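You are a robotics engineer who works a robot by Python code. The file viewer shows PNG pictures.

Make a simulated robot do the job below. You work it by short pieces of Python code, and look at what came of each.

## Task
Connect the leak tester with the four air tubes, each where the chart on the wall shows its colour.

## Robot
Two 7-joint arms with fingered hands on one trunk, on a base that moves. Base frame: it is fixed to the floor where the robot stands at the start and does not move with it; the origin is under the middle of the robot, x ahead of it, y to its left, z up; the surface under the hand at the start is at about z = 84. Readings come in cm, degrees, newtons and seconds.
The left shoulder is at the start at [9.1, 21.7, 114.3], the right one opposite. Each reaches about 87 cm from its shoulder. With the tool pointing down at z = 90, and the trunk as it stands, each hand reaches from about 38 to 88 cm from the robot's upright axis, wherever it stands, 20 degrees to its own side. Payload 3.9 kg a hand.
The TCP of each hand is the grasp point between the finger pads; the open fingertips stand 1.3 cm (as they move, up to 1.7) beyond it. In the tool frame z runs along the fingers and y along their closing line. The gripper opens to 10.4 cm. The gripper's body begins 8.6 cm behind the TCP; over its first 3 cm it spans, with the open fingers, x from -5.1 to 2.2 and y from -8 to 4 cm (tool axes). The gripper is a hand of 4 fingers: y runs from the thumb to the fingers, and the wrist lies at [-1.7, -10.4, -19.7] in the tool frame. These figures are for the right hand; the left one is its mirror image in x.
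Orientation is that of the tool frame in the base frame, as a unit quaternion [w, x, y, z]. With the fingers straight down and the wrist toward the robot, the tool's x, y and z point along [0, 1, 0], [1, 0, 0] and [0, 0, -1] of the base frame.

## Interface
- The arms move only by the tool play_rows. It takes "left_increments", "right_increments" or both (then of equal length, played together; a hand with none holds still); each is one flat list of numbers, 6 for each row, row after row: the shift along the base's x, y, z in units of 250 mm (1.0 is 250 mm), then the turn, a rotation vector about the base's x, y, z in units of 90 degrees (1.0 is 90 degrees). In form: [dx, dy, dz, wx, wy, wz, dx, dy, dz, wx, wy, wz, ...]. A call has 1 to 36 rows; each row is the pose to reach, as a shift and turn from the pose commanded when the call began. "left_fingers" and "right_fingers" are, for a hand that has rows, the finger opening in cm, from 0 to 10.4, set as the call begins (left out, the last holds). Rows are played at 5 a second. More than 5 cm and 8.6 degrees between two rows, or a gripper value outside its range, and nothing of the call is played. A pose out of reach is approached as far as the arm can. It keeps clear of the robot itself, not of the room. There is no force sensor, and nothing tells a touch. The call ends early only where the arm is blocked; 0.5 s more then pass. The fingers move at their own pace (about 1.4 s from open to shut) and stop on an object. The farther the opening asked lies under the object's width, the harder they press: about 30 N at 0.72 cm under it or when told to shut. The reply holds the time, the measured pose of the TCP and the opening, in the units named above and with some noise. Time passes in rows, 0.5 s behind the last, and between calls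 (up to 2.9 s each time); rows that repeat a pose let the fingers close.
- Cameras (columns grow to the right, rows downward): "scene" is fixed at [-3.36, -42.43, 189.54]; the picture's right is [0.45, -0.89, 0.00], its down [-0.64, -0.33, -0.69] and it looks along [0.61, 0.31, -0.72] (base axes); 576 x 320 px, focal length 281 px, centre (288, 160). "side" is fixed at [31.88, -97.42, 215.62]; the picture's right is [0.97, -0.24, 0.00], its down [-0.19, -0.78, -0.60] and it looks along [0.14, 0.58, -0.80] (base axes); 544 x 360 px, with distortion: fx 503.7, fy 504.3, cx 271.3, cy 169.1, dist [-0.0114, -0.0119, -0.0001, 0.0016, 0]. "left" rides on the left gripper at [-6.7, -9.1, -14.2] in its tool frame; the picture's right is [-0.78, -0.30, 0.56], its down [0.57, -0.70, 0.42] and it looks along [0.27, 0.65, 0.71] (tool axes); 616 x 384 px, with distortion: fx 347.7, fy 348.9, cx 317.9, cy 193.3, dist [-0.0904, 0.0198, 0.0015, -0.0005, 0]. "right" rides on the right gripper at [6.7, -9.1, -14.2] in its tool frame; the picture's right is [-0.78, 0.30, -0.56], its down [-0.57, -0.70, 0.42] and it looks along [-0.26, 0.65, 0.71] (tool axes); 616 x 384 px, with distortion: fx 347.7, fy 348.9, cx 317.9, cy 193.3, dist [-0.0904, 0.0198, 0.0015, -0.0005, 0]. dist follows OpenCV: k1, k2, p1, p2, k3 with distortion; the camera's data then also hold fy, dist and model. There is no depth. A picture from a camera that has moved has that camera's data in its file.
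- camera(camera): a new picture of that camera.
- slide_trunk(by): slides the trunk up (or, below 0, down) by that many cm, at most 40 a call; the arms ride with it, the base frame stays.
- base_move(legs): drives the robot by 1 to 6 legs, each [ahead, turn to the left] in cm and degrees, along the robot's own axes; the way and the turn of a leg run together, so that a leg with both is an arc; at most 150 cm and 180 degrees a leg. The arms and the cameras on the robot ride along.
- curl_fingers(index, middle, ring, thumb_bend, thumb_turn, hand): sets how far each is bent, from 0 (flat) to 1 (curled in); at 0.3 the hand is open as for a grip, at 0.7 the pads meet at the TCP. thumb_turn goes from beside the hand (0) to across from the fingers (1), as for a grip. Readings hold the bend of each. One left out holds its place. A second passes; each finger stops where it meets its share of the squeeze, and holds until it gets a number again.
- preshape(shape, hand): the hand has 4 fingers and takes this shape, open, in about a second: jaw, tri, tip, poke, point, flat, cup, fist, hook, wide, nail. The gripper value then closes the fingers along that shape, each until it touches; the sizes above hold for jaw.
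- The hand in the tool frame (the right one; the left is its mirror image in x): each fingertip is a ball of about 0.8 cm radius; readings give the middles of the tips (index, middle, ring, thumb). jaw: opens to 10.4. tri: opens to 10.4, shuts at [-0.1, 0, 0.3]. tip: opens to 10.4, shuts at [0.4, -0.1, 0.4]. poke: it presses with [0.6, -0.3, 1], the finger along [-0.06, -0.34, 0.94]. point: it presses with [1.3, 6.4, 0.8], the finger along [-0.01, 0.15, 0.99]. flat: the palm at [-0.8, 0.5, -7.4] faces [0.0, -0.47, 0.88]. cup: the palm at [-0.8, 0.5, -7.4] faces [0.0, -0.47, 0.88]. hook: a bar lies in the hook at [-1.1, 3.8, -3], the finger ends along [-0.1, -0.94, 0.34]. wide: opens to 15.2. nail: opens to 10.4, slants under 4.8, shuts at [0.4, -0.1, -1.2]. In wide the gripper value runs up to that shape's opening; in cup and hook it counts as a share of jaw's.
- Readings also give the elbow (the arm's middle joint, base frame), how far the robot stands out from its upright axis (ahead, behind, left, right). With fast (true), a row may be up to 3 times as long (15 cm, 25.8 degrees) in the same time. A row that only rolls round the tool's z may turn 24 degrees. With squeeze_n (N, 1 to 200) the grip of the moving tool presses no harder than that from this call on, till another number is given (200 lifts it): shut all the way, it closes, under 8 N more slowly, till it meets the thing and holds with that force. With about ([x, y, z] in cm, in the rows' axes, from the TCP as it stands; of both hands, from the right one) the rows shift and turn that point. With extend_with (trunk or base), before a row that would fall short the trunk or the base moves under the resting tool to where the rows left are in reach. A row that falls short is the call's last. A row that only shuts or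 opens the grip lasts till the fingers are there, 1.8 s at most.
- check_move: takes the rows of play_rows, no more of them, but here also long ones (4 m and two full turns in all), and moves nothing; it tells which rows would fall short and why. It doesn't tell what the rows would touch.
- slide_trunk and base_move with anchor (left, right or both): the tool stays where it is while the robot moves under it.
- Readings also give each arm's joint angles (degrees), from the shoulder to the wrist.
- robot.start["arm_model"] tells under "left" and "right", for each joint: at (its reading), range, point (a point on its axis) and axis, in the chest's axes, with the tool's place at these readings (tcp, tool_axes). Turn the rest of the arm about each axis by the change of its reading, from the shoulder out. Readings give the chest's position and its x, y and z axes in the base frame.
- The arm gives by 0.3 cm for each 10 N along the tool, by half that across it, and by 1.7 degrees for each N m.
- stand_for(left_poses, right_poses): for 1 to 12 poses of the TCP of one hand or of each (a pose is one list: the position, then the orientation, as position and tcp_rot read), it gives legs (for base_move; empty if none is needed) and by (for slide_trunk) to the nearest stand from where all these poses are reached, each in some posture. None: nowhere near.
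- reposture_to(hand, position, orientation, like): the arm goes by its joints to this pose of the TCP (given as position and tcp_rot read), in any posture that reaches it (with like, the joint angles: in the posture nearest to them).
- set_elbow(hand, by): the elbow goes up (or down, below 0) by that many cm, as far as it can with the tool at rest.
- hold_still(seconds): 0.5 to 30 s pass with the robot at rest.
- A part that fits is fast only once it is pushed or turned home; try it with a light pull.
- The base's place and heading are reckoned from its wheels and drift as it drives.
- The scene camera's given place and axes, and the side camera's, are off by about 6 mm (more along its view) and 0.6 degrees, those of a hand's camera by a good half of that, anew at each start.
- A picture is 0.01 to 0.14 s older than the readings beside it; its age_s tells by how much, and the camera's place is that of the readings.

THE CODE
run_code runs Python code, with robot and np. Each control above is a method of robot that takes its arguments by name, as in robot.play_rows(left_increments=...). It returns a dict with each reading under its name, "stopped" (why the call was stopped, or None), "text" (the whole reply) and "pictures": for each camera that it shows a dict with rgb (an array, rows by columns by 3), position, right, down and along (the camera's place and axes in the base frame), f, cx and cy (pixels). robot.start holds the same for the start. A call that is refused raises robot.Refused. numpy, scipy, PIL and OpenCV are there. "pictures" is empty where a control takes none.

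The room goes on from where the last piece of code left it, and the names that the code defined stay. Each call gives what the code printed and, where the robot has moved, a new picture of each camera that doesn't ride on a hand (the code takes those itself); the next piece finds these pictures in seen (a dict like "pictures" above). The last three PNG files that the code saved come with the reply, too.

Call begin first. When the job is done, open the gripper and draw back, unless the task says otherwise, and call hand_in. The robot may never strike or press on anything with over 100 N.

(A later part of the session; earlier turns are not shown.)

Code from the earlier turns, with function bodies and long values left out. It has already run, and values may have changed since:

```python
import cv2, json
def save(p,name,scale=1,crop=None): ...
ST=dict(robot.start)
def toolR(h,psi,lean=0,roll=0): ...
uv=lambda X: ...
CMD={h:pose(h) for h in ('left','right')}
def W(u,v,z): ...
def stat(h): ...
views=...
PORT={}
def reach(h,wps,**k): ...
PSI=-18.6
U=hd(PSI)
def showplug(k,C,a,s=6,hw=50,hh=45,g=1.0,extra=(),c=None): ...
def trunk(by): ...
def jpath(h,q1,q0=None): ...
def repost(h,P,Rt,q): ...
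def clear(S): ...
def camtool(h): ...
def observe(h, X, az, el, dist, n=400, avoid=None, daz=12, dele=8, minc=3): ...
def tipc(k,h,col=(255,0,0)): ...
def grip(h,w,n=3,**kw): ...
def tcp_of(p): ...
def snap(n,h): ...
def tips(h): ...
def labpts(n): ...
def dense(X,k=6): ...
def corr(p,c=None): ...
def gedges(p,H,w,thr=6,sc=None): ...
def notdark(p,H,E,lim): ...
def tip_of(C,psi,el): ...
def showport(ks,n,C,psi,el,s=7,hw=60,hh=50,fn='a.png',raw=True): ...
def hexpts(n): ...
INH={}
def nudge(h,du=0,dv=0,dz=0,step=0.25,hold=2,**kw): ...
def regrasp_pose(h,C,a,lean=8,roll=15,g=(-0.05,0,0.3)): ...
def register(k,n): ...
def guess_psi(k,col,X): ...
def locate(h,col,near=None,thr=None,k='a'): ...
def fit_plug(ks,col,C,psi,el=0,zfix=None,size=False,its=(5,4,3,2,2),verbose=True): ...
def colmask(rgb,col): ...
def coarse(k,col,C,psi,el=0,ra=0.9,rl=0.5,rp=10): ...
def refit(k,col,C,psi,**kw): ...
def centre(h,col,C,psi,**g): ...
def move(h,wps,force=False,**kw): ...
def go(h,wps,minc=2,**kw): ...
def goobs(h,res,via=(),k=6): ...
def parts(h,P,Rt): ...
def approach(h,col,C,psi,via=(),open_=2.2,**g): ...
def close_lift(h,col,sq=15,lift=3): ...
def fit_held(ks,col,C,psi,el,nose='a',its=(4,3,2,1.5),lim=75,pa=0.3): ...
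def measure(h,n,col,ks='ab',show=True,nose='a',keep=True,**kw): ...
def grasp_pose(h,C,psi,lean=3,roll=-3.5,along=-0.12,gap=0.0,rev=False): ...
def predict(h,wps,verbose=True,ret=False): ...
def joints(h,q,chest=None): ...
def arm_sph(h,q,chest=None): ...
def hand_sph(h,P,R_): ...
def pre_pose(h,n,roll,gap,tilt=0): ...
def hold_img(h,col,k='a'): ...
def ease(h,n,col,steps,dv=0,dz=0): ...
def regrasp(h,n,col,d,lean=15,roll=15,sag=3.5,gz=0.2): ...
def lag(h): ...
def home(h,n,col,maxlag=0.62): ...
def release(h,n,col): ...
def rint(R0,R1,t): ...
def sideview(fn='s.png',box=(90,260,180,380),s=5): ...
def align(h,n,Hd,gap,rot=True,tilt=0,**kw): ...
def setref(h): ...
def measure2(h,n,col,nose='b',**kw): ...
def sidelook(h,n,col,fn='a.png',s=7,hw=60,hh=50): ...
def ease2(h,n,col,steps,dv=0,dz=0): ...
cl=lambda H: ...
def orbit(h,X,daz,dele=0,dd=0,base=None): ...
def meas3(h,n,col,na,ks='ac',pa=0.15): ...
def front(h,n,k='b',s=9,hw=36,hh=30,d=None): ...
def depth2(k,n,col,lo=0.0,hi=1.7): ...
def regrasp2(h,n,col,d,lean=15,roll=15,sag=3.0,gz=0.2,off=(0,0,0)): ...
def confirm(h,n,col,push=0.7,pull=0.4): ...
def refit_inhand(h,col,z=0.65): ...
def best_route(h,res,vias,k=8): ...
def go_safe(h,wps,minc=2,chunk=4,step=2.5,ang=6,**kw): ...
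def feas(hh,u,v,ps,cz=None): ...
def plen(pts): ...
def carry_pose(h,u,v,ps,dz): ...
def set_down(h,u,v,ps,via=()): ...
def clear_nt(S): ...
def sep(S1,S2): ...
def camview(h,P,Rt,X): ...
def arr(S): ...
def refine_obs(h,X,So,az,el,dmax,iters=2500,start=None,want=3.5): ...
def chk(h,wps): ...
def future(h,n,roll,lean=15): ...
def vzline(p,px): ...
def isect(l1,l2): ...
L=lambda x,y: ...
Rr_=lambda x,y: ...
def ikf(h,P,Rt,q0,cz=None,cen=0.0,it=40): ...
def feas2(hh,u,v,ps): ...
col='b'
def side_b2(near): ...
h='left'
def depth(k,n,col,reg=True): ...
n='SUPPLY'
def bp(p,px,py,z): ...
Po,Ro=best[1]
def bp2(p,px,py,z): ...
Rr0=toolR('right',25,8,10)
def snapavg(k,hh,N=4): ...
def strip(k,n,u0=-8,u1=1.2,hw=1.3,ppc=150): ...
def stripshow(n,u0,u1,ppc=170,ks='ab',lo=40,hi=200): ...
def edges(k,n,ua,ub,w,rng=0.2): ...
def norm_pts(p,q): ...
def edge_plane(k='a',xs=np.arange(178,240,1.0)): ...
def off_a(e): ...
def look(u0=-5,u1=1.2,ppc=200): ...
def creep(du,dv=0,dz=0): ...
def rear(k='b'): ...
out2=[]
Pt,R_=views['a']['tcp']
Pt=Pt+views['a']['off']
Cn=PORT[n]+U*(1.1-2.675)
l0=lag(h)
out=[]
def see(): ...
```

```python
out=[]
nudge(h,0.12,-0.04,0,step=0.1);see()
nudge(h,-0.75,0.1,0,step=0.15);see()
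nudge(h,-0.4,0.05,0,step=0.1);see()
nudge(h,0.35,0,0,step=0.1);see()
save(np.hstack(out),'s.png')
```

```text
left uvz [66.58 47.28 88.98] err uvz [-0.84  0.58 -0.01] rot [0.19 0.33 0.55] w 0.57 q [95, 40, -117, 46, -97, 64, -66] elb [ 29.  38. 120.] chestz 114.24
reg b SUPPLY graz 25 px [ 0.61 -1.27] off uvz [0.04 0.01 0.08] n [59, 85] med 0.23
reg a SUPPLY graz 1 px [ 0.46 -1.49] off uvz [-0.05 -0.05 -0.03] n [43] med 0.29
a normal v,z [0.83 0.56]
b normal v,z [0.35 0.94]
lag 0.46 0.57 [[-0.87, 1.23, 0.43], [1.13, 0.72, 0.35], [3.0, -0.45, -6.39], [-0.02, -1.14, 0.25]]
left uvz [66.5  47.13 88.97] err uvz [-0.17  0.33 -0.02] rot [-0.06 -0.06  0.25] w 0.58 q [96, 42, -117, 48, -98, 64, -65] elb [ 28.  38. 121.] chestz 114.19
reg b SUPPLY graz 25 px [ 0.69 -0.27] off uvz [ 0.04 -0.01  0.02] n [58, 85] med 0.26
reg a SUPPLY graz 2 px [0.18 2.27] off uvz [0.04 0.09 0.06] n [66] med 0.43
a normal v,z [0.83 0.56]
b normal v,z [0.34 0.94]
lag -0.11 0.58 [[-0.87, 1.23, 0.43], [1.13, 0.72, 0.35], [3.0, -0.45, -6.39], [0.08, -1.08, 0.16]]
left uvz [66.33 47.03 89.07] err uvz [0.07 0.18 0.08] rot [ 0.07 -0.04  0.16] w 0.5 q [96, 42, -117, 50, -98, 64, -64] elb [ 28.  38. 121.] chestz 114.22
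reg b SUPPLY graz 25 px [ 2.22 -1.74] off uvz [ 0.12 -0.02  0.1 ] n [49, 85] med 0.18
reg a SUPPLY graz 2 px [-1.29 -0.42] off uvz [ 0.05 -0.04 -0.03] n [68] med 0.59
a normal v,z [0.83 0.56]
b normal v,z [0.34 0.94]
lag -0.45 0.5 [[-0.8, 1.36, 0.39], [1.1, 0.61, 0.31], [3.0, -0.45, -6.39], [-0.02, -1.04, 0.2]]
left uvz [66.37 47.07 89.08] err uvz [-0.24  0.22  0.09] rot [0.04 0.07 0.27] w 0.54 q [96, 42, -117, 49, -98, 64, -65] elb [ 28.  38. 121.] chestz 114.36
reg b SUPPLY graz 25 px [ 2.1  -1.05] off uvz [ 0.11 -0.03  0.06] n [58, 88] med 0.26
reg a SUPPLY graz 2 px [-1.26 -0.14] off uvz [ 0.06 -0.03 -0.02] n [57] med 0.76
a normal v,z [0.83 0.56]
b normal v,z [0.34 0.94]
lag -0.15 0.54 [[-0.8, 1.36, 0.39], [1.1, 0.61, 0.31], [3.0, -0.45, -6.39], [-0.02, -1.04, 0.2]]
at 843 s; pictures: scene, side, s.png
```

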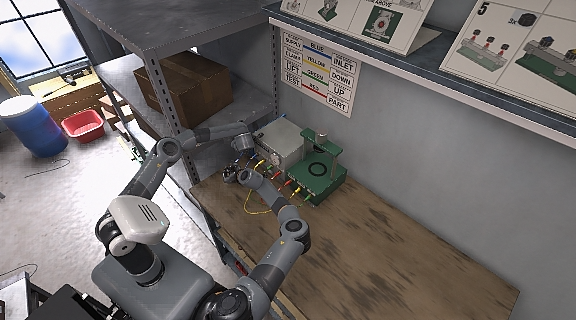

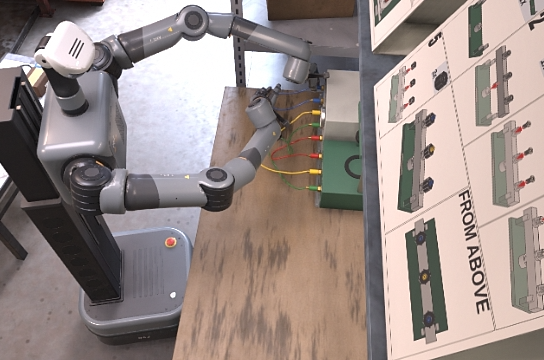

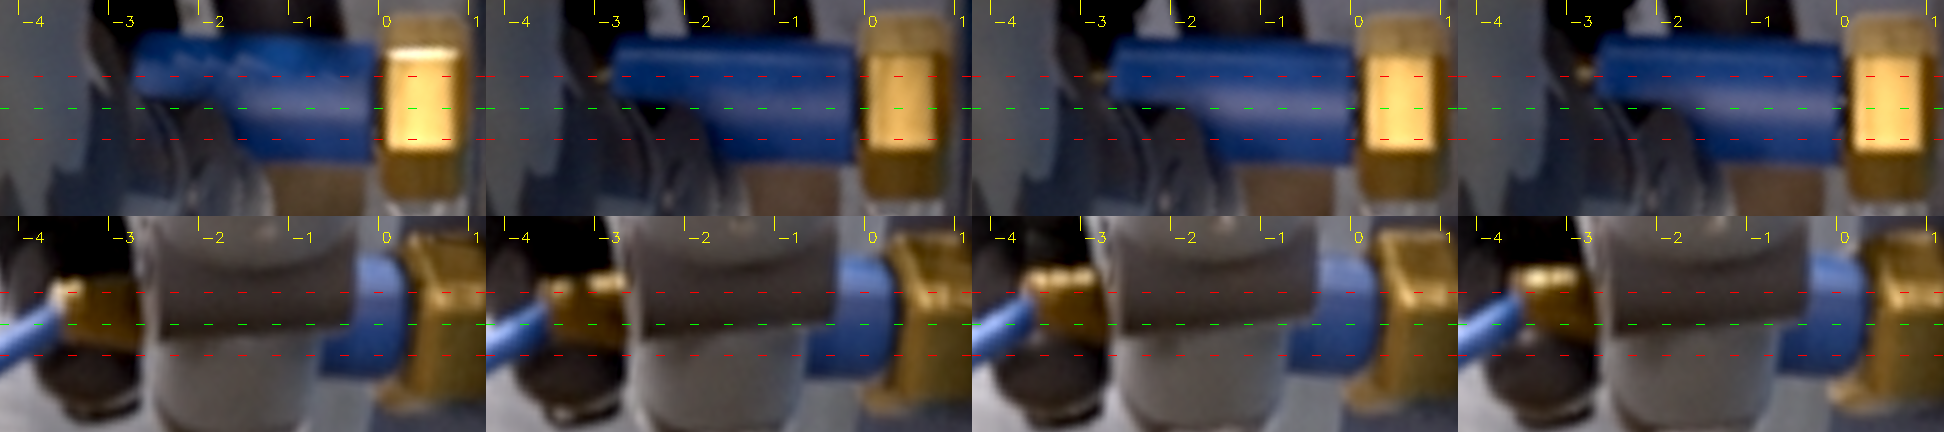

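```python
grip(h,2.6,3)
snapavg('b','right',3);snapavg('a','left',3);register('b',n);register('a',n)
save(stripshow(n,-4.8,1.2,ppc=200,lo=20),'s.png')
go('right',[(Po+W(0,-6,4),rint(Rr0,Ro,0.95)),(W(53,22,100),rint(Rr0,Ro,0.85)),(W(55,8,102),rint(Rr0,Ro,0.6)),(W(57,-6,102),rint(Rr0,Ro,0.35)),(W(58,-16,102),rint(Rr0,Ro,0.2))])
P0,R0=CMD[h]
R1=toolR('left',PSI,16,-11)
wl=[(P0+W(-0.1,0,0.6),R1),(P0+W(-0.6,-0.3,2.6),R1),(P0+W(-2,-4,3.5),R1),(W(60,37,96),toolR('left',PSI,12,-5))]
for i in range(1,5): predict(h,wl[:i])
```

```text
left uvz [66.32 47.09 89.15] err uvz [-0.29  0.24  0.16] rot [0.05 0.07 0.16] w 2.73 q [96, 42, -117, 49, -98, 64, -65] elb [ 28.  38. 121.] chestz 114.32
[[-0.91, 1.93, 0.36], [1.1, 2.08, 0.3], [3.03, -0.74, -5.43], [0.03, -2.15, 0.29]] [0.6, 0.6, 0.95, 0.59, 1.0]
reg b SUPPLY graz 25 px [0.11 0.49] off uvz [ 0.   -0.01 -0.03] n [48, 85] med 0.20
reg a SUPPLY graz 2 px [-1.44  2.16] off uvz [0.12 0.06 0.04] n [49] med 0.64
a normal v,z [0.83 0.56]
b normal v,z [0.34 0.94]
right clear (6.2, 'table', [50.0, 35.0, 92.0]) other arm 3.8 ikerr 0.0 q [100.  94. -96. 101. -81.  81. -76.]
right uvz [ 58.06 -15.93 102.03] err uvz [0.06 0.07 0.03] rot [-0.14  0.24 -0.29] w 2.12 q [102, 94, -98, 101, -80, 81, -76] elb [ 29. -42. 126.] chestz 114.12
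left clear (0.7, 'tester', [69.0, 35.0, 103.0]) other arm 41.5 ikerr 0.0 q [  98.   38. -121.   50. -103.   67.  -60.]
left clear (0.7, 'tester', [69.0, 35.0, 103.0]) other arm 40.7 ikerr 0.0 q [ 101.   41. -121.   53. -103.   68.  -60.]
left clear (0.7, 'tester', [69.0, 35.0, 103.0]) other arm 37.0 ikerr 0.0 q [ 105.   41. -121.   61. -103.   72.  -54.]
left clear (0.7, 'tester', [69.0, 35.0, 103.0]) other arm 32.3 ikerr 0.0 q [ 112.   47. -118.   74.  -97.   79.  -53.]
at 850 s; pictures: scene, side, s.png
```

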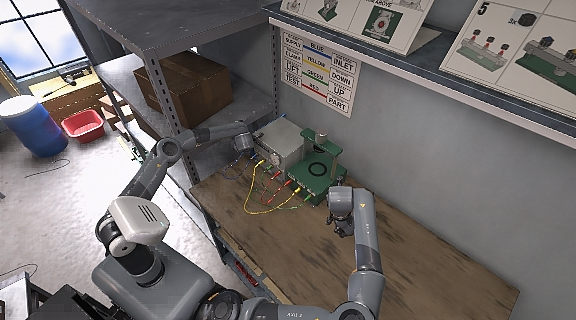

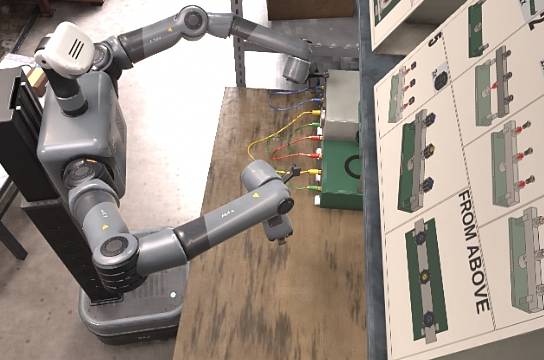

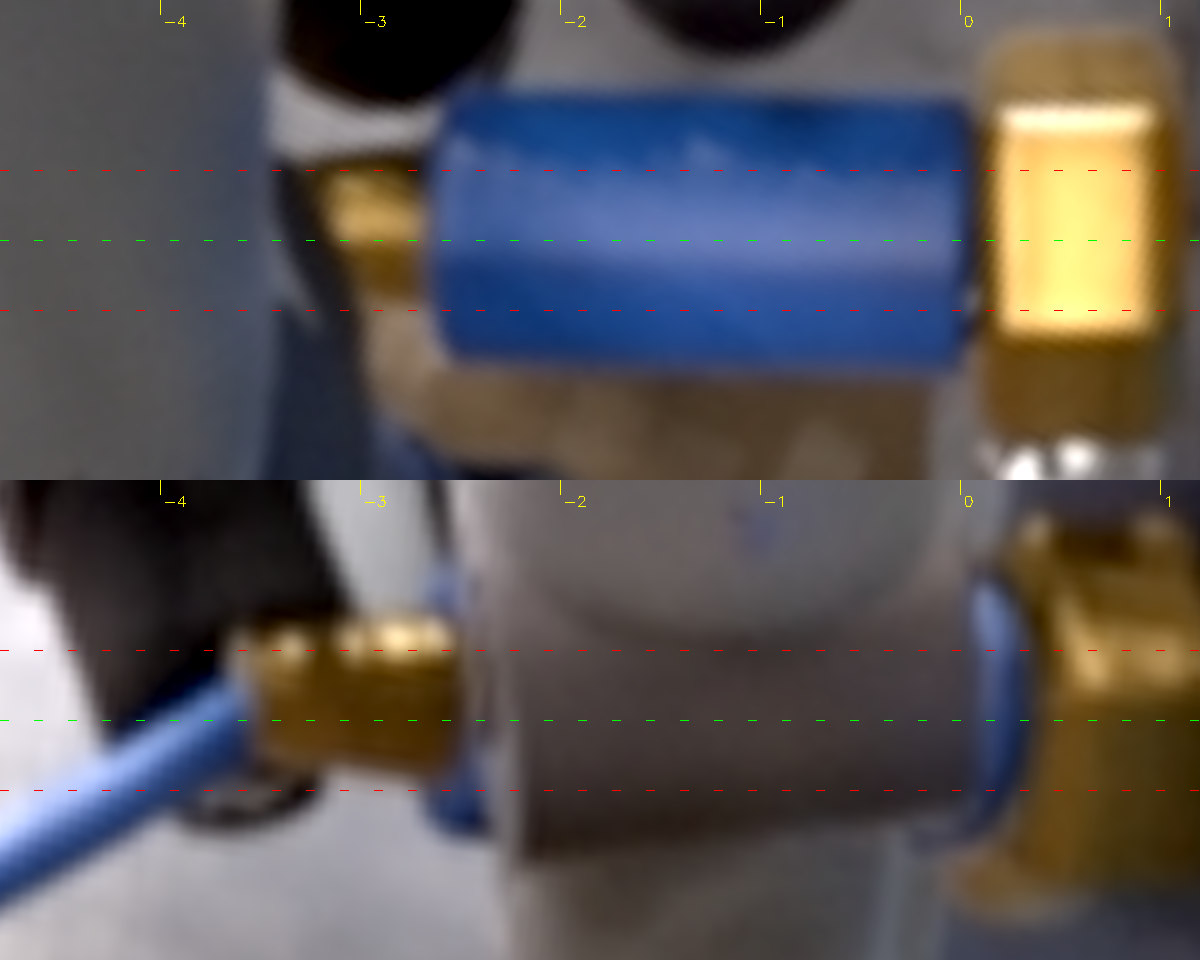

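```python
R1=toolR('left',PSI,16,-7);R2=toolR('left',PSI,16,-11)
wl=[(P0+W(-0.1,0,0.8),R1),(P0+W(-0.5,-0.3,2.6),R2)]
go(h,wl,minc=0.6,step=0.5,ang=2)
go(h,[(P0+W(-2,-4,3.8),R2),(W(62.5,41,96),toolR('left',PSI,14,-5))],minc=1.0,step=1.0,ang=3)
snapavg('a','left',3)
save(cv2.resize(views['a']['rgb'],None,fx=2,fy=2,interpolation=cv2.INTER_CUBIC),'l.png')
sideview(box=(70,240,200,360),s=6)
```

```text
left clear (1.3, 'beam', [65.0, 49.0, 97.0]) other arm 40.7 ikerr 0.0 q [ 101.   40. -121.   53. -103.   68.  -60.]
left uvz [65.92 46.82 91.68] err uvz [-0.2   0.27  0.09] rot [ 0.18 -0.09  0.19] w 2.73 q [101, 41, -121, 54, -103, 68, -60] elb [ 28.  37. 123.] chestz 114.12
left clear (2.8, 'sup', [65.0, 45.0, 93.0]) other arm 35.9 ikerr 0.0 q [ 109.   47. -118.   68.  -98.   75.  -58.]
left uvz [62.3  41.19 96.07] err uvz [-0.2   0.19  0.07] rot [ 0.15 -0.2  -0.06] w 2.73 q [110, 48, -120, 68, -98, 74, -58] elb [ 26.  38. 128.] chestz 114.13
at 855 s; pictures: scene, side, l.png, s.png
```

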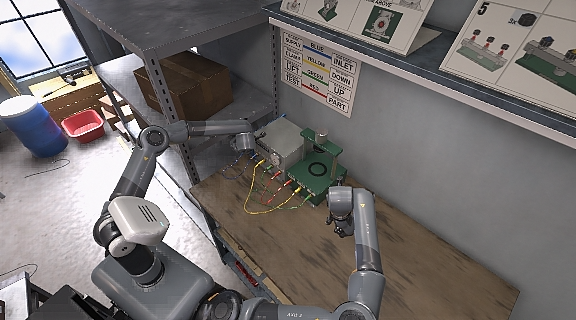

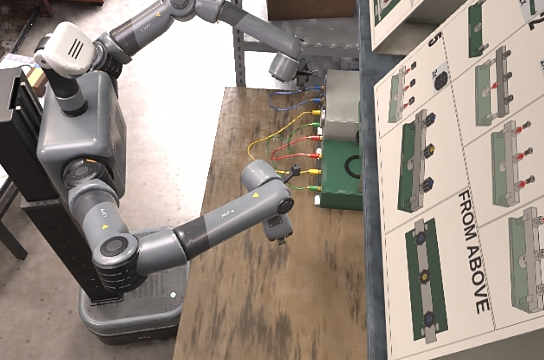

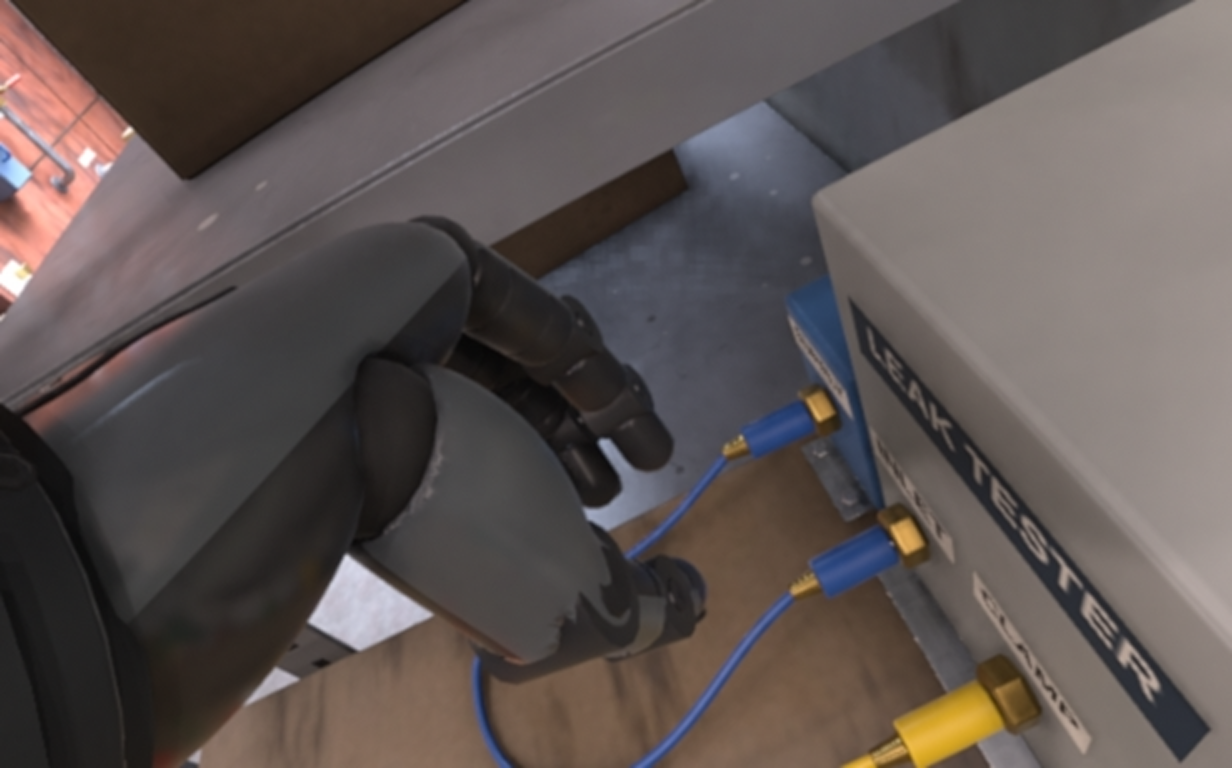

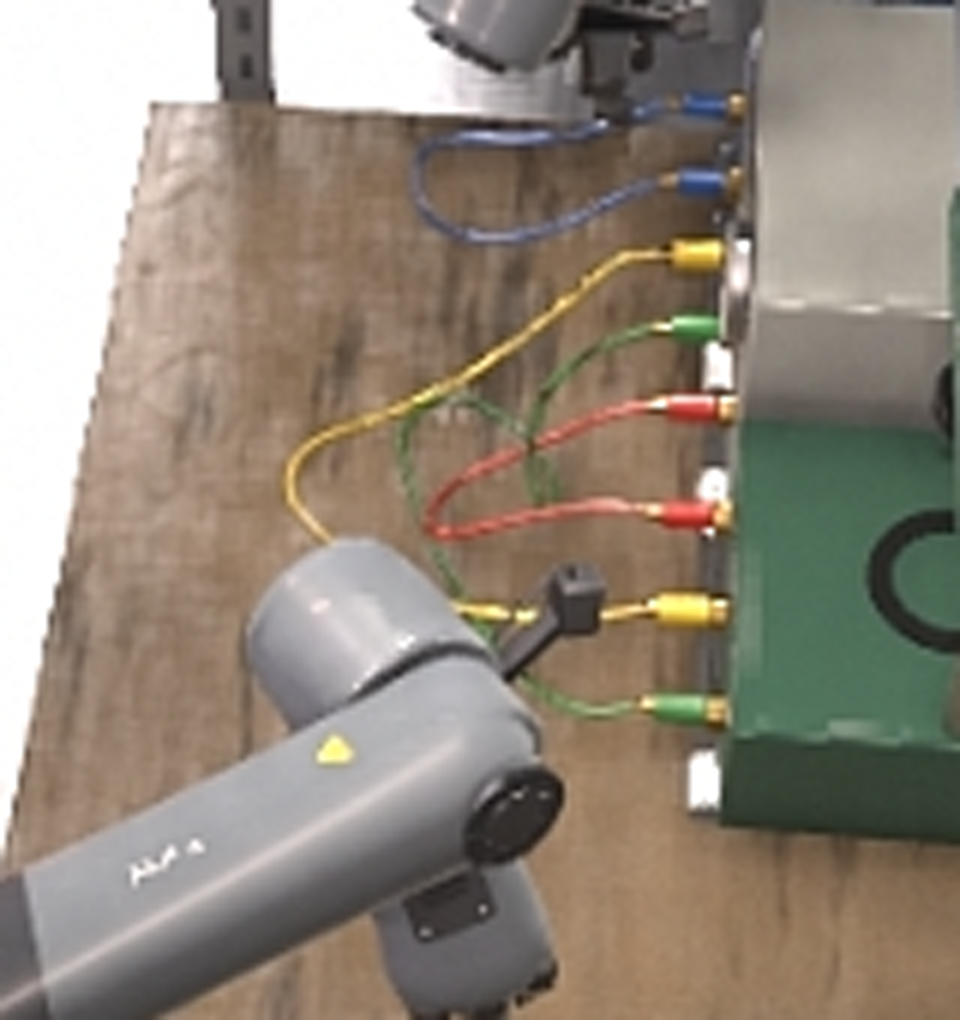

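```python
go('right',[(W(58,-27,103),Rr0)])
Rv=toolR('left',PSI,14,-5)
res={}
def grab(names):
    snapavg('a','left',3)
    for nm in names:
        views['a']['off']=np.zeros(3)
        im,us,ys,nr=strip('a',nm,-4.2,1.6,1.4,80)
        g=np.ascontiguousarray((np.clip((im-10)/220,0,1)**0.8*255).astype(np.uint8));cv2.putText(g,nm,(4,18),0,0.6,(255,255,255),2);res[nm]=g
for v,names in [(40,['SUPPLY','INLET','CLAMP']),(28,['LIFT','TEST'])]:
    go(h,[(W(64.7,v,96),Rv)],minc=1.2,step=1.5,ang=4)
    grab(names)
for v in (16,10):
    predict(h,[(W(64.7,v,96.5),Rv)]);print(reach(h,[(W(64.7,v,96.5),Rv)]))
L=list(res.values());L+= [np.zeros_like(L[0])]*(6-len(L))
save(np.vstack([np.hstack(L[:3]),np.hstack(L[3:6])]),'s.png')
```

```text
right clear (16.9, 'table', [58.0, -19.0, 103.0]) other arm 37.4 ikerr 0.0 q [104. 109. -98. 109. -98.  79. -96.]
right uvz [ 58.06 -26.8  102.96] err uvz [ 0.06  0.2  -0.04] rot [ 0.23 -0.12 -0.13] w 2.12 q [101, 109, -95, 109, -98, 79, -96] elb [ 23. -45. 125.] chestz 114.13
left clear (3.5, 'tester', [65.0, 40.0, 96.0]) other arm 40.3 ikerr 0.0 q [ 108.   43. -118.   61.  -96.   75.  -60.]
left uvz [64.42 40.29 96.13] err uvz [-0.28  0.29  0.13] rot [0.1  0.03 0.07] w 2.73 q [108, 43, -118, 61, -96, 75, -60] elb [ 27.  37. 126.] chestz 114.13
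left clear (2.5, 'gauge', [65.0, 28.0, 96.0]) other arm 28.5 ikerr 0.0 q [ 110.   31. -115.   60.  -93.   83.  -52.]
left uvz [64.58 28.2  96.16] err uvz [-0.12  0.2   0.16] rot [0.21 0.05 0.09] w 2.73 q [110, 31, -115, 60, -94, 83, -52] elb [ 30.  31. 126.] chestz 114.13
left clear (2.5, 'gauge', [65.0, 26.0, 97.0]) other arm 16.7 ikerr 0.0 q [ 111.   15. -110.   49.  -91.   91.  -49.]
True
left clear (2.5, 'gauge', [65.0, 25.0, 97.0]) other arm 11.0 ikerr 0.0 q [ 110.    4. -109.   37.  -90.   94.  -50.]
True
at 859 s; pictures: scene, side, s.png
```

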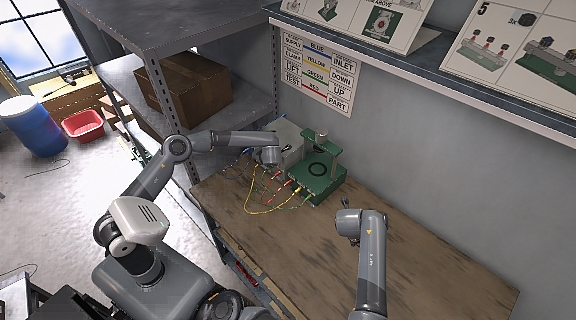

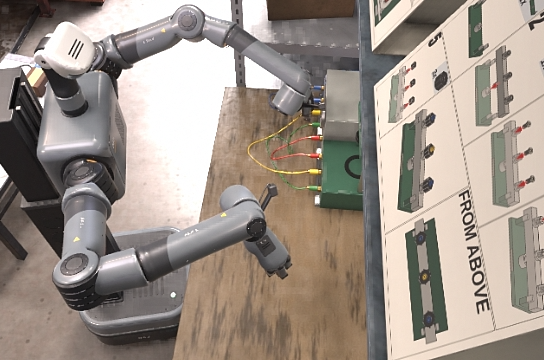

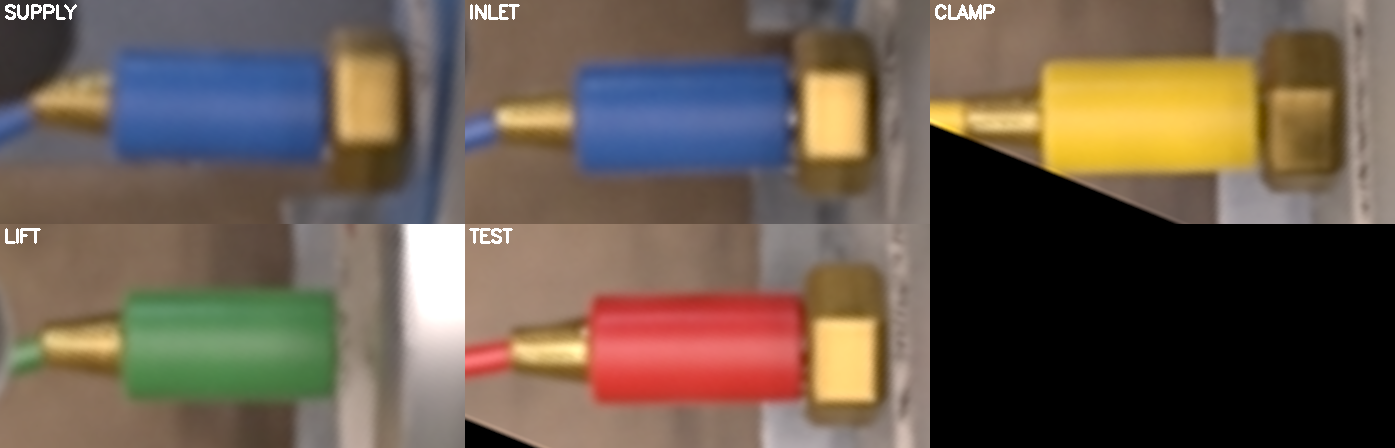

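```python
for v,names in [(19,['PART']),(11,['DOWN','UP'])]:
    go(h,[(W(64.7,v,96.5),Rv)],minc=1.2,step=1.5,ang=4)
    grab(names)
L=[res[k] for k in ['SUPPLY','INLET','CLAMP','LIFT','TEST','PART','DOWN','UP']];L+= [np.zeros_like(L[0])]
save(np.vstack([np.hstack(L[:3]),np.hstack(L[3:6]),np.hstack(L[6:9])]),'s.png')
save(cv2.resize(views['a']['rgb'],None,fx=2,fy=2,interpolation=cv2.INTER_CUBIC),'l.png')
```

```text
left clear (2.5, 'gauge', [65.0, 26.0, 97.0]) other arm 19.6 ikerr 0.0 q [ 111.   19. -111.   53.  -91.   89.  -49.]
left uvz [64.4  19.26 96.6 ] err uvz [-0.3   0.26  0.1 ] rot [0.21 0.05 0.09] w 2.73 q [111, 20, -111, 53, -92, 89, -49] elb [ 31.  25. 125.] chestz 114.13
left clear (3.6, 'gauge', [65.0, 20.0, 100.0]) other arm 11.9 ikerr 0.0 q [ 110.    6. -109.   40.  -90.   94.  -50.]
left uvz [64.51 11.26 96.61] err uvz [-0.19  0.26  0.11] rot [0.21 0.05 0.09] w 2.74 q [110, 7, -109, 40, -90, 94, -50] elb [ 32.  19. 123.] chestz 114.13
at 862 s; pictures: scene, side, s.png, l.png
```

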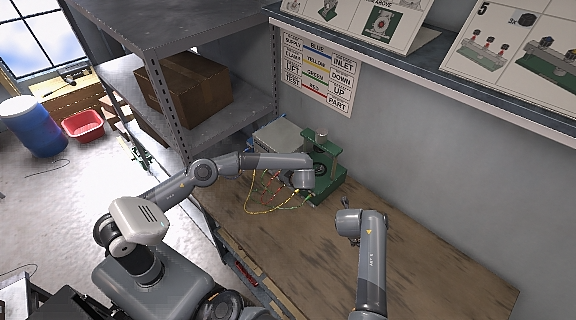

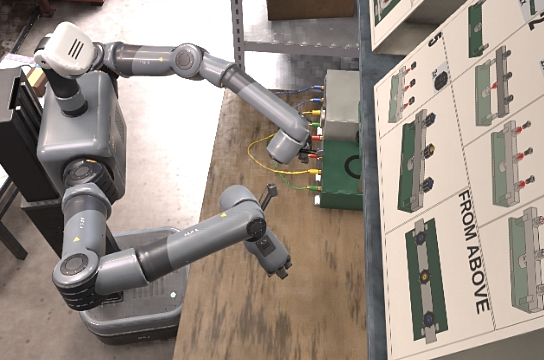

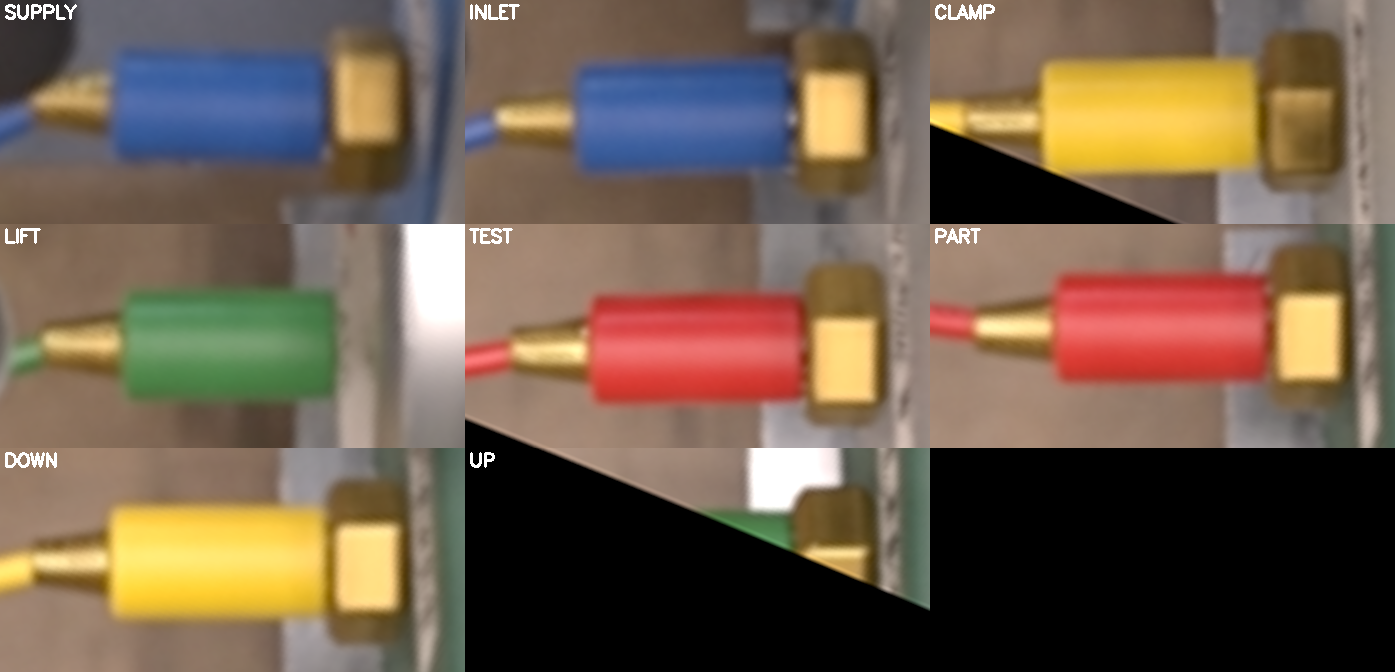

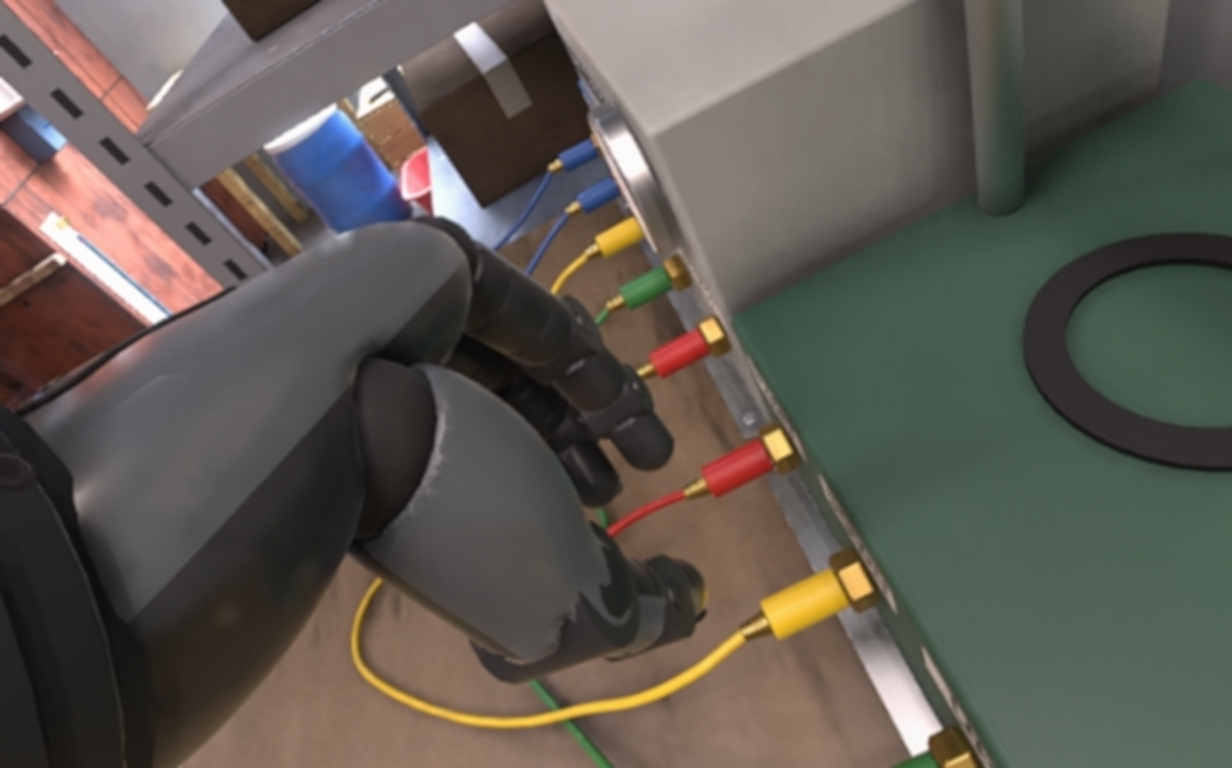

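```python
grab(['LIFT'])
go(h,[(W(64.7,8,97),Rv)],minc=1.2,step=1.5,ang=4)
grab(['UP'])
L=[res[k] for k in ['SUPPLY','INLET','CLAMP','LIFT','TEST','PART','DOWN','UP']];L+= [np.zeros_like(L[0])]
save(np.vstack([np.hstack(L[:3]),np.hstack(L[3:6]),np.hstack(L[6:9])]),'s.png')
save(np.vstack([cv2.resize(x[40:190,270:440],None,fx=2.2,fy=1,interpolation=cv2.INTER_CUBIC) for x in L[:8]]),'g.png')
```

```text
left clear (5.0, 'fix', [65.0, 9.0, 97.0]) other arm 9.0 ikerr 0.0 q [ 110.    0. -108.   32.  -90.   96.  -52.]
left uvz [64.44  8.27 97.06] err uvz [-0.26  0.27  0.06] rot [ 0.13 -0.07 -0.04] w 2.74 q [111, 1, -108, 34, -90, 96, -51] elb [ 31.  16. 122.] chestz 114.13
at 864 s; pictures: scene, side, s.png, g.png
```

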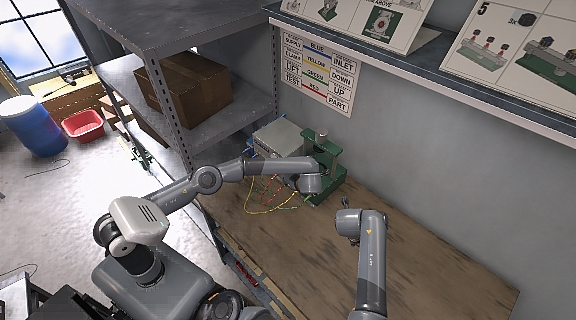

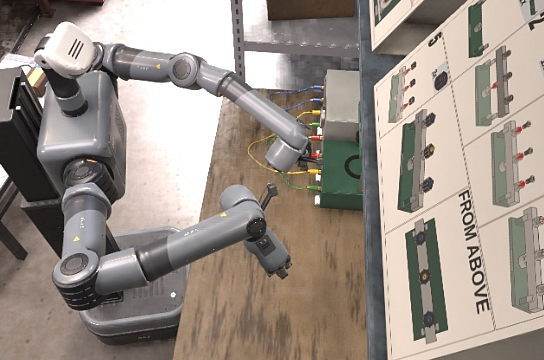

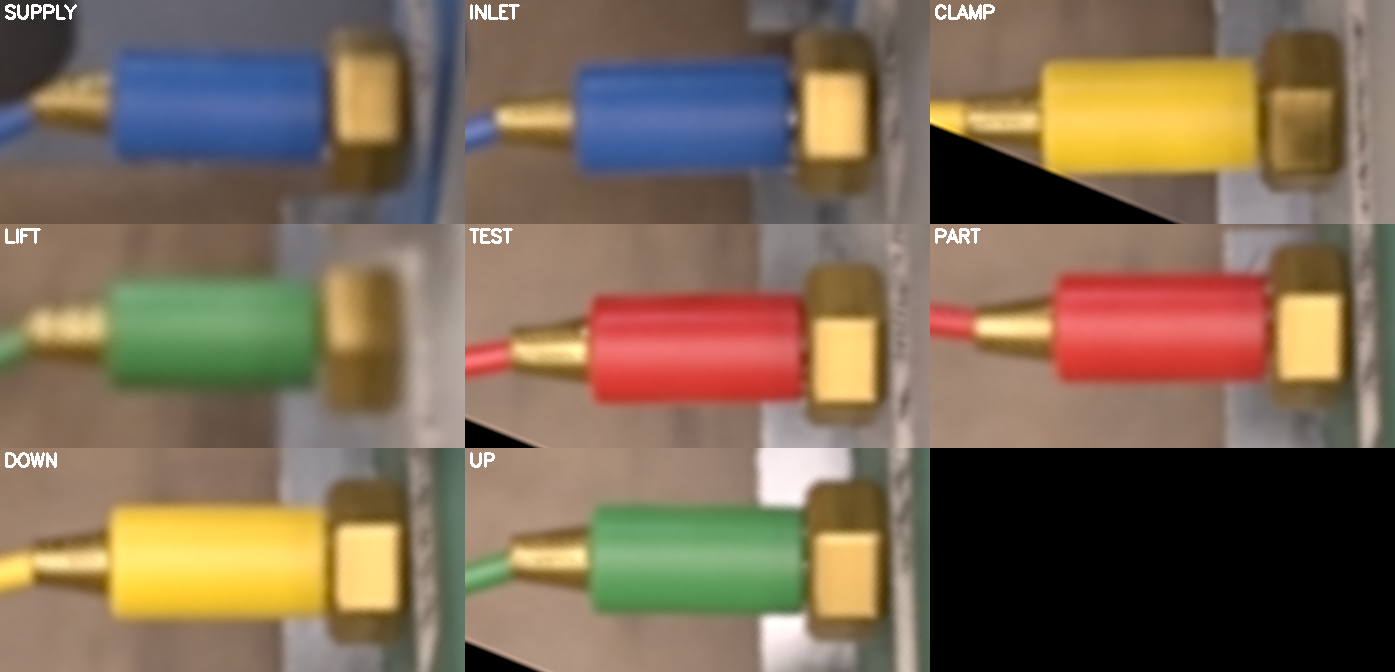

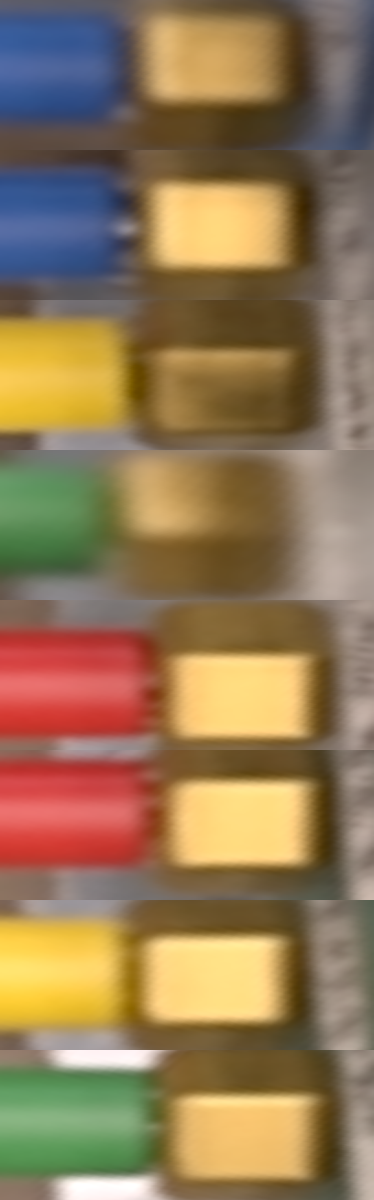

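```python
n='INLET'
Ri=toolR('left',PSI,15,0)
Pi=W(66.75,40.72,89.0)
wl=[(W(62,25,97),Rv),(W(63.5,38,95),Ri),(Pi+W(-0.4,0,3.2),Ri)]
go(h,wl,minc=1.0,step=1.5,ang=4)
predict(h,[(Pi,Ri),(Pi+U*0.5,Ri)])
snapavg('a','left',3);register('a',n)
Pt,R_=views['a']['tcp'];Pt=Pt+views['a']['off']
print('tcp by camera - cmd',uv(Pt-CMD[h][0]))
save(cv2.resize(views['a']['rgb'],None,fx=2,fy=2,interpolation=cv2.INTER_CUBIC),'l.png')
```

```text
left clear (1.8, 'tester', [66.0, 41.0, 93.0]) other arm 11.6 ikerr 0.0 q [ 101.   41. -115.   54.  -95.   70.  -63.]
left uvz [66.09 40.94 92.37] err uvz [-0.26  0.22  0.17] rot [ 0.23  0.13 -0.07] w 2.74 q [102, 42, -116, 55, -95, 70, -63] elb [ 28.  37. 123.] chestz 113.9
left clear (0.9, 'tester', [67.0, 41.0, 89.0]) other arm 43.5 ikerr 0.0 q [  97.   37. -115.   48.  -95.   68.  -64.]
reg a INLET graz 2 px [-3.45  0.93] off uvz [ 0.21 -0.03 -0.02] n [50] med 0.73
tcp by camera - cmd [-0.08  0.18  0.12]
at 869 s; pictures: scene, side, l.png
```

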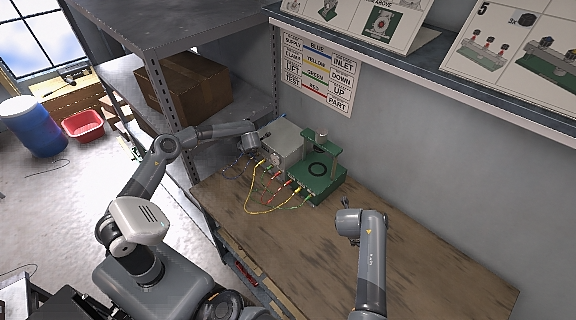

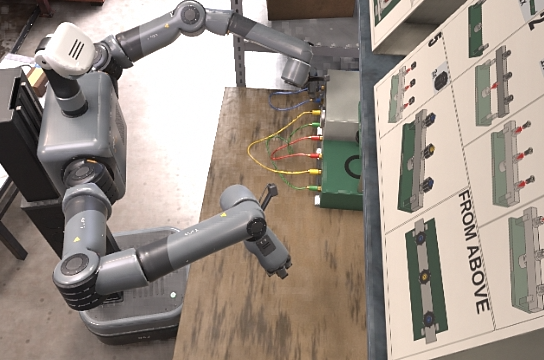

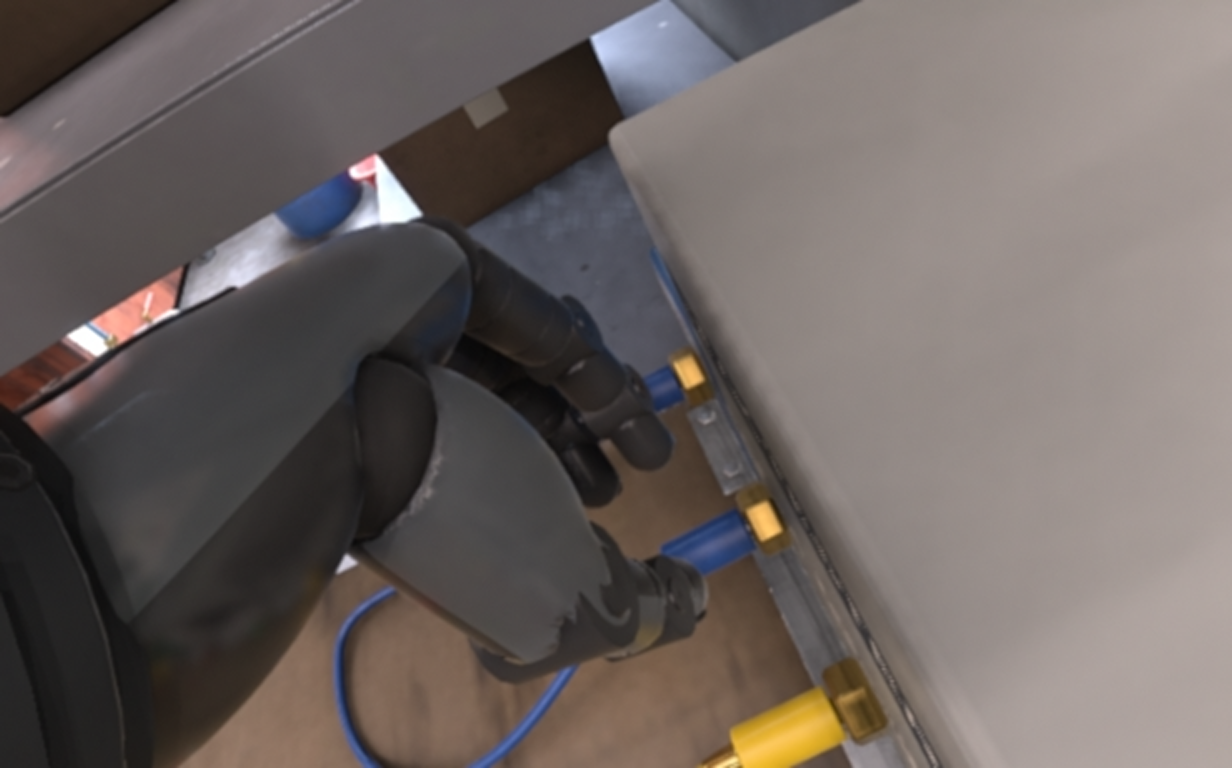

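```python
go(h,[(Pi+W(-0.2,0.05,1.5),Ri),(Pi+W(-0.05,0.05,0),Ri)],minc=0.8,step=0.4,ang=2,hold=2)
snapavg('a','left',3);register('a',n)
Pt,R_=views['a']['tcp'];Pt=Pt+views['a']['off']
Cn=PORT[n]+U*(1.35-2.675);print('plug in tool',R_.T@(Cn-Pt),R_.T@U)
save(showplug('a',Cn,U,7,50,50,0.7,tipc('a',h,(0,255,0))),'h.png')
save(stripshow(n,-4.2,1.2,ppc=200,lo=20,ks='a'),'s.png')
```

```text
left clear (1.5, 'tester', [67.0, 41.0, 89.0]) other arm 43.5 ikerr 0.0 q [  98.   38. -116.   50.  -95.   68.  -62.]
left uvz [66.44 40.81 89.05] err uvz [-0.26  0.04  0.05] rot [ 0.34  0.14 -0.05] w 2.74 q [98, 39, -116, 52, -96, 68, -62] elb [ 29.  37. 121.] chestz 113.9
reg a INLET graz 1 px [-0.62 -1.03] off uvz [ 0.01 -0.05 -0.03] n [37] med 0.18
plug in tool [-0.7   0.13  0.24] [-0.97  0.    0.26]
a normal v,z [0.85 0.52]
at 871 s; pictures: scene, side, h.png, s.png
```

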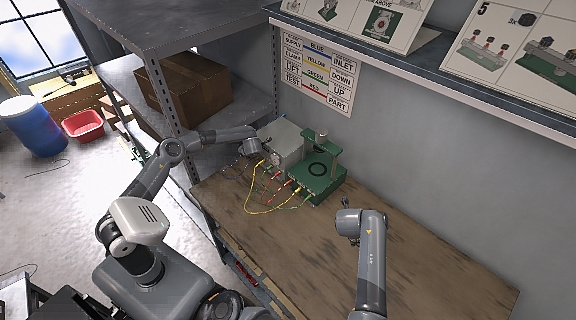

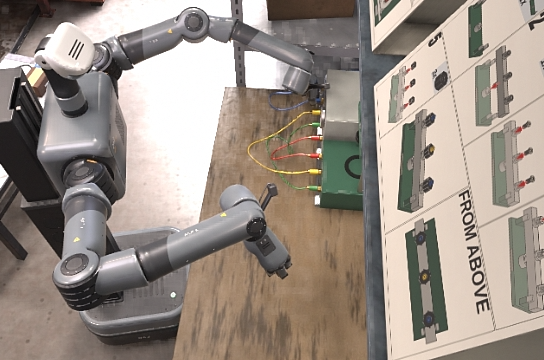

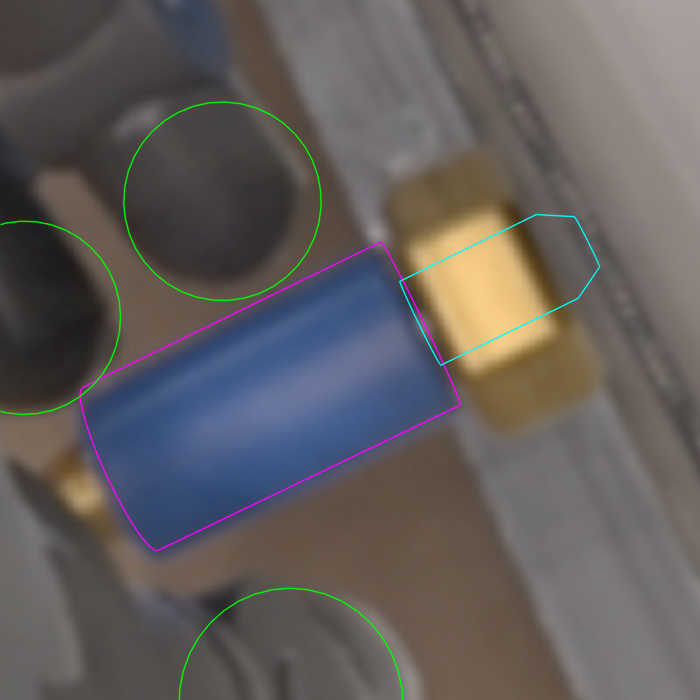

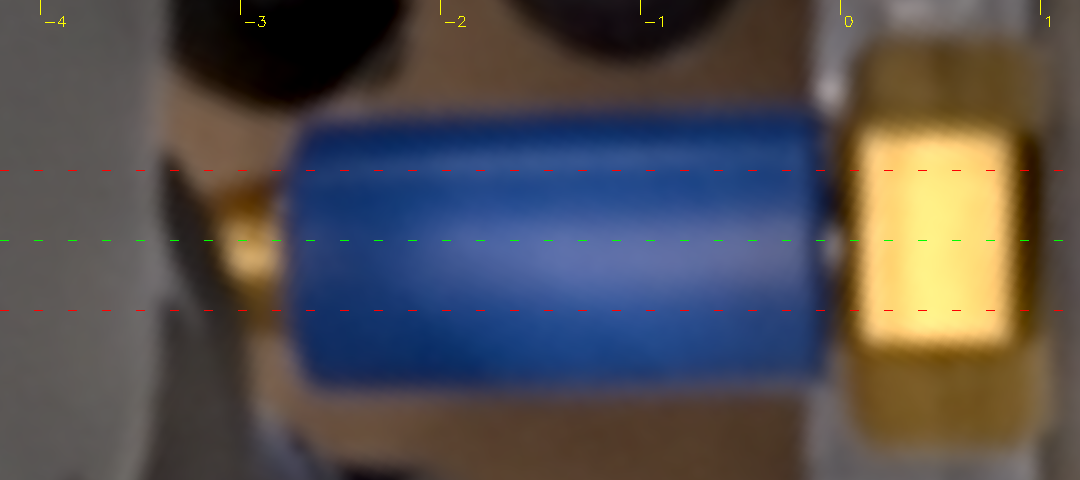

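```python
nudge(h,0.15,0.04,0,step=0.1)
out=[]
def see1():
    snapavg('a','left',3);register('a',n)
    out.append(stripshow(n,-3.4,1.2,ppc=200,lo=20,ks='a'));print('lag %.2f'%(l0-lag(h)),ST['left_gripper_width'])
grip(h,0,6,squeeze_n=30);l0=lag(h)
nudge(h,0.5,-0.06,0,step=0.1);see1()
nudge(h,-0.35,0.04,0,step=0.1)
grip(h,2.7,3)
nudge(h,-0.3,0,0,step=0.15);see1()
save(np.vstack(out),'s.png')
```

```text
left uvz [66.66 41.08 89.22] err uvz [-0.19  0.27  0.22] rot [ 0.25  0.01 -0.06] w 2.74 q [98, 39, -116, 51, -96, 68, -62] elb [ 29.  36. 121.] chestz 113.9
left uvz [66.66 41.12 88.99] err uvz [-0.19  0.31 -0.01] rot [ 0.12  0.11 -0.08] w 0.84 q [98, 39, -116, 51, -96, 68, -62] elb [ 29.  36. 121.] chestz 113.89
[[-0.77, 1.17, 0.37], [1.11, 0.9, 0.32], [3.05, -0.62, -6.19], [-0.04, -1.28, 0.15]] [0.67, 0.7, 1.0, 0.65, 1.0]
left uvz [66.72 41.12 89.27] err uvz [-0.63  0.37  0.27] rot [0.16 0.36 0.17] w 0.64 q [98, 38, -115, 50, -95, 68, -63] elb [ 29.  37. 121.] chestz 114.09
reg a INLET graz 0 px [-1.56 -0.4 ] off uvz [ 0.06 -0.05 -0.03] n [67] med 0.35
a normal v,z [0.86 0.51]
lag 0.49 0.64
left uvz [66.62 40.99 89.17] err uvz [-0.38  0.2   0.17] rot [ 0.21  0.24 -0.07] w 0.63 q [98, 39, -116, 51, -96, 68, -63] elb [ 29.  36. 121.] chestz 113.9
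left uvz [66.77 41.04 89.23] err uvz [-0.23  0.25  0.23] rot [ 0.14  0.11 -0.19] w 2.71 q [98, 39, -116, 50, -96, 68, -63] elb [ 29.  36. 121.] chestz 113.91
[[-0.85, 2.2, 0.41], [1.12, 2.1, 0.26], [2.99, -0.77, -5.39], [0.06, -2.27, 0.29]] [0.59, 0.6, 0.95, 0.6, 1.0]
left uvz [66.5  41.05 89.11] err uvz [-0.2   0.26  0.11] rot [ 0.14  0.11 -0.19] w 2.71 q [98, 39, -116, 52, -96, 68, -62] elb [ 29.  37. 121.] chestz 113.91
reg a INLET graz 1 px [-0.24  0.95] off uvz [0.03 0.03 0.02] n [66] med 0.51
a normal v,z [0.86 0.51]
lag 0.04 2.71
at 880 s; pictures: scene, side, s.png
```

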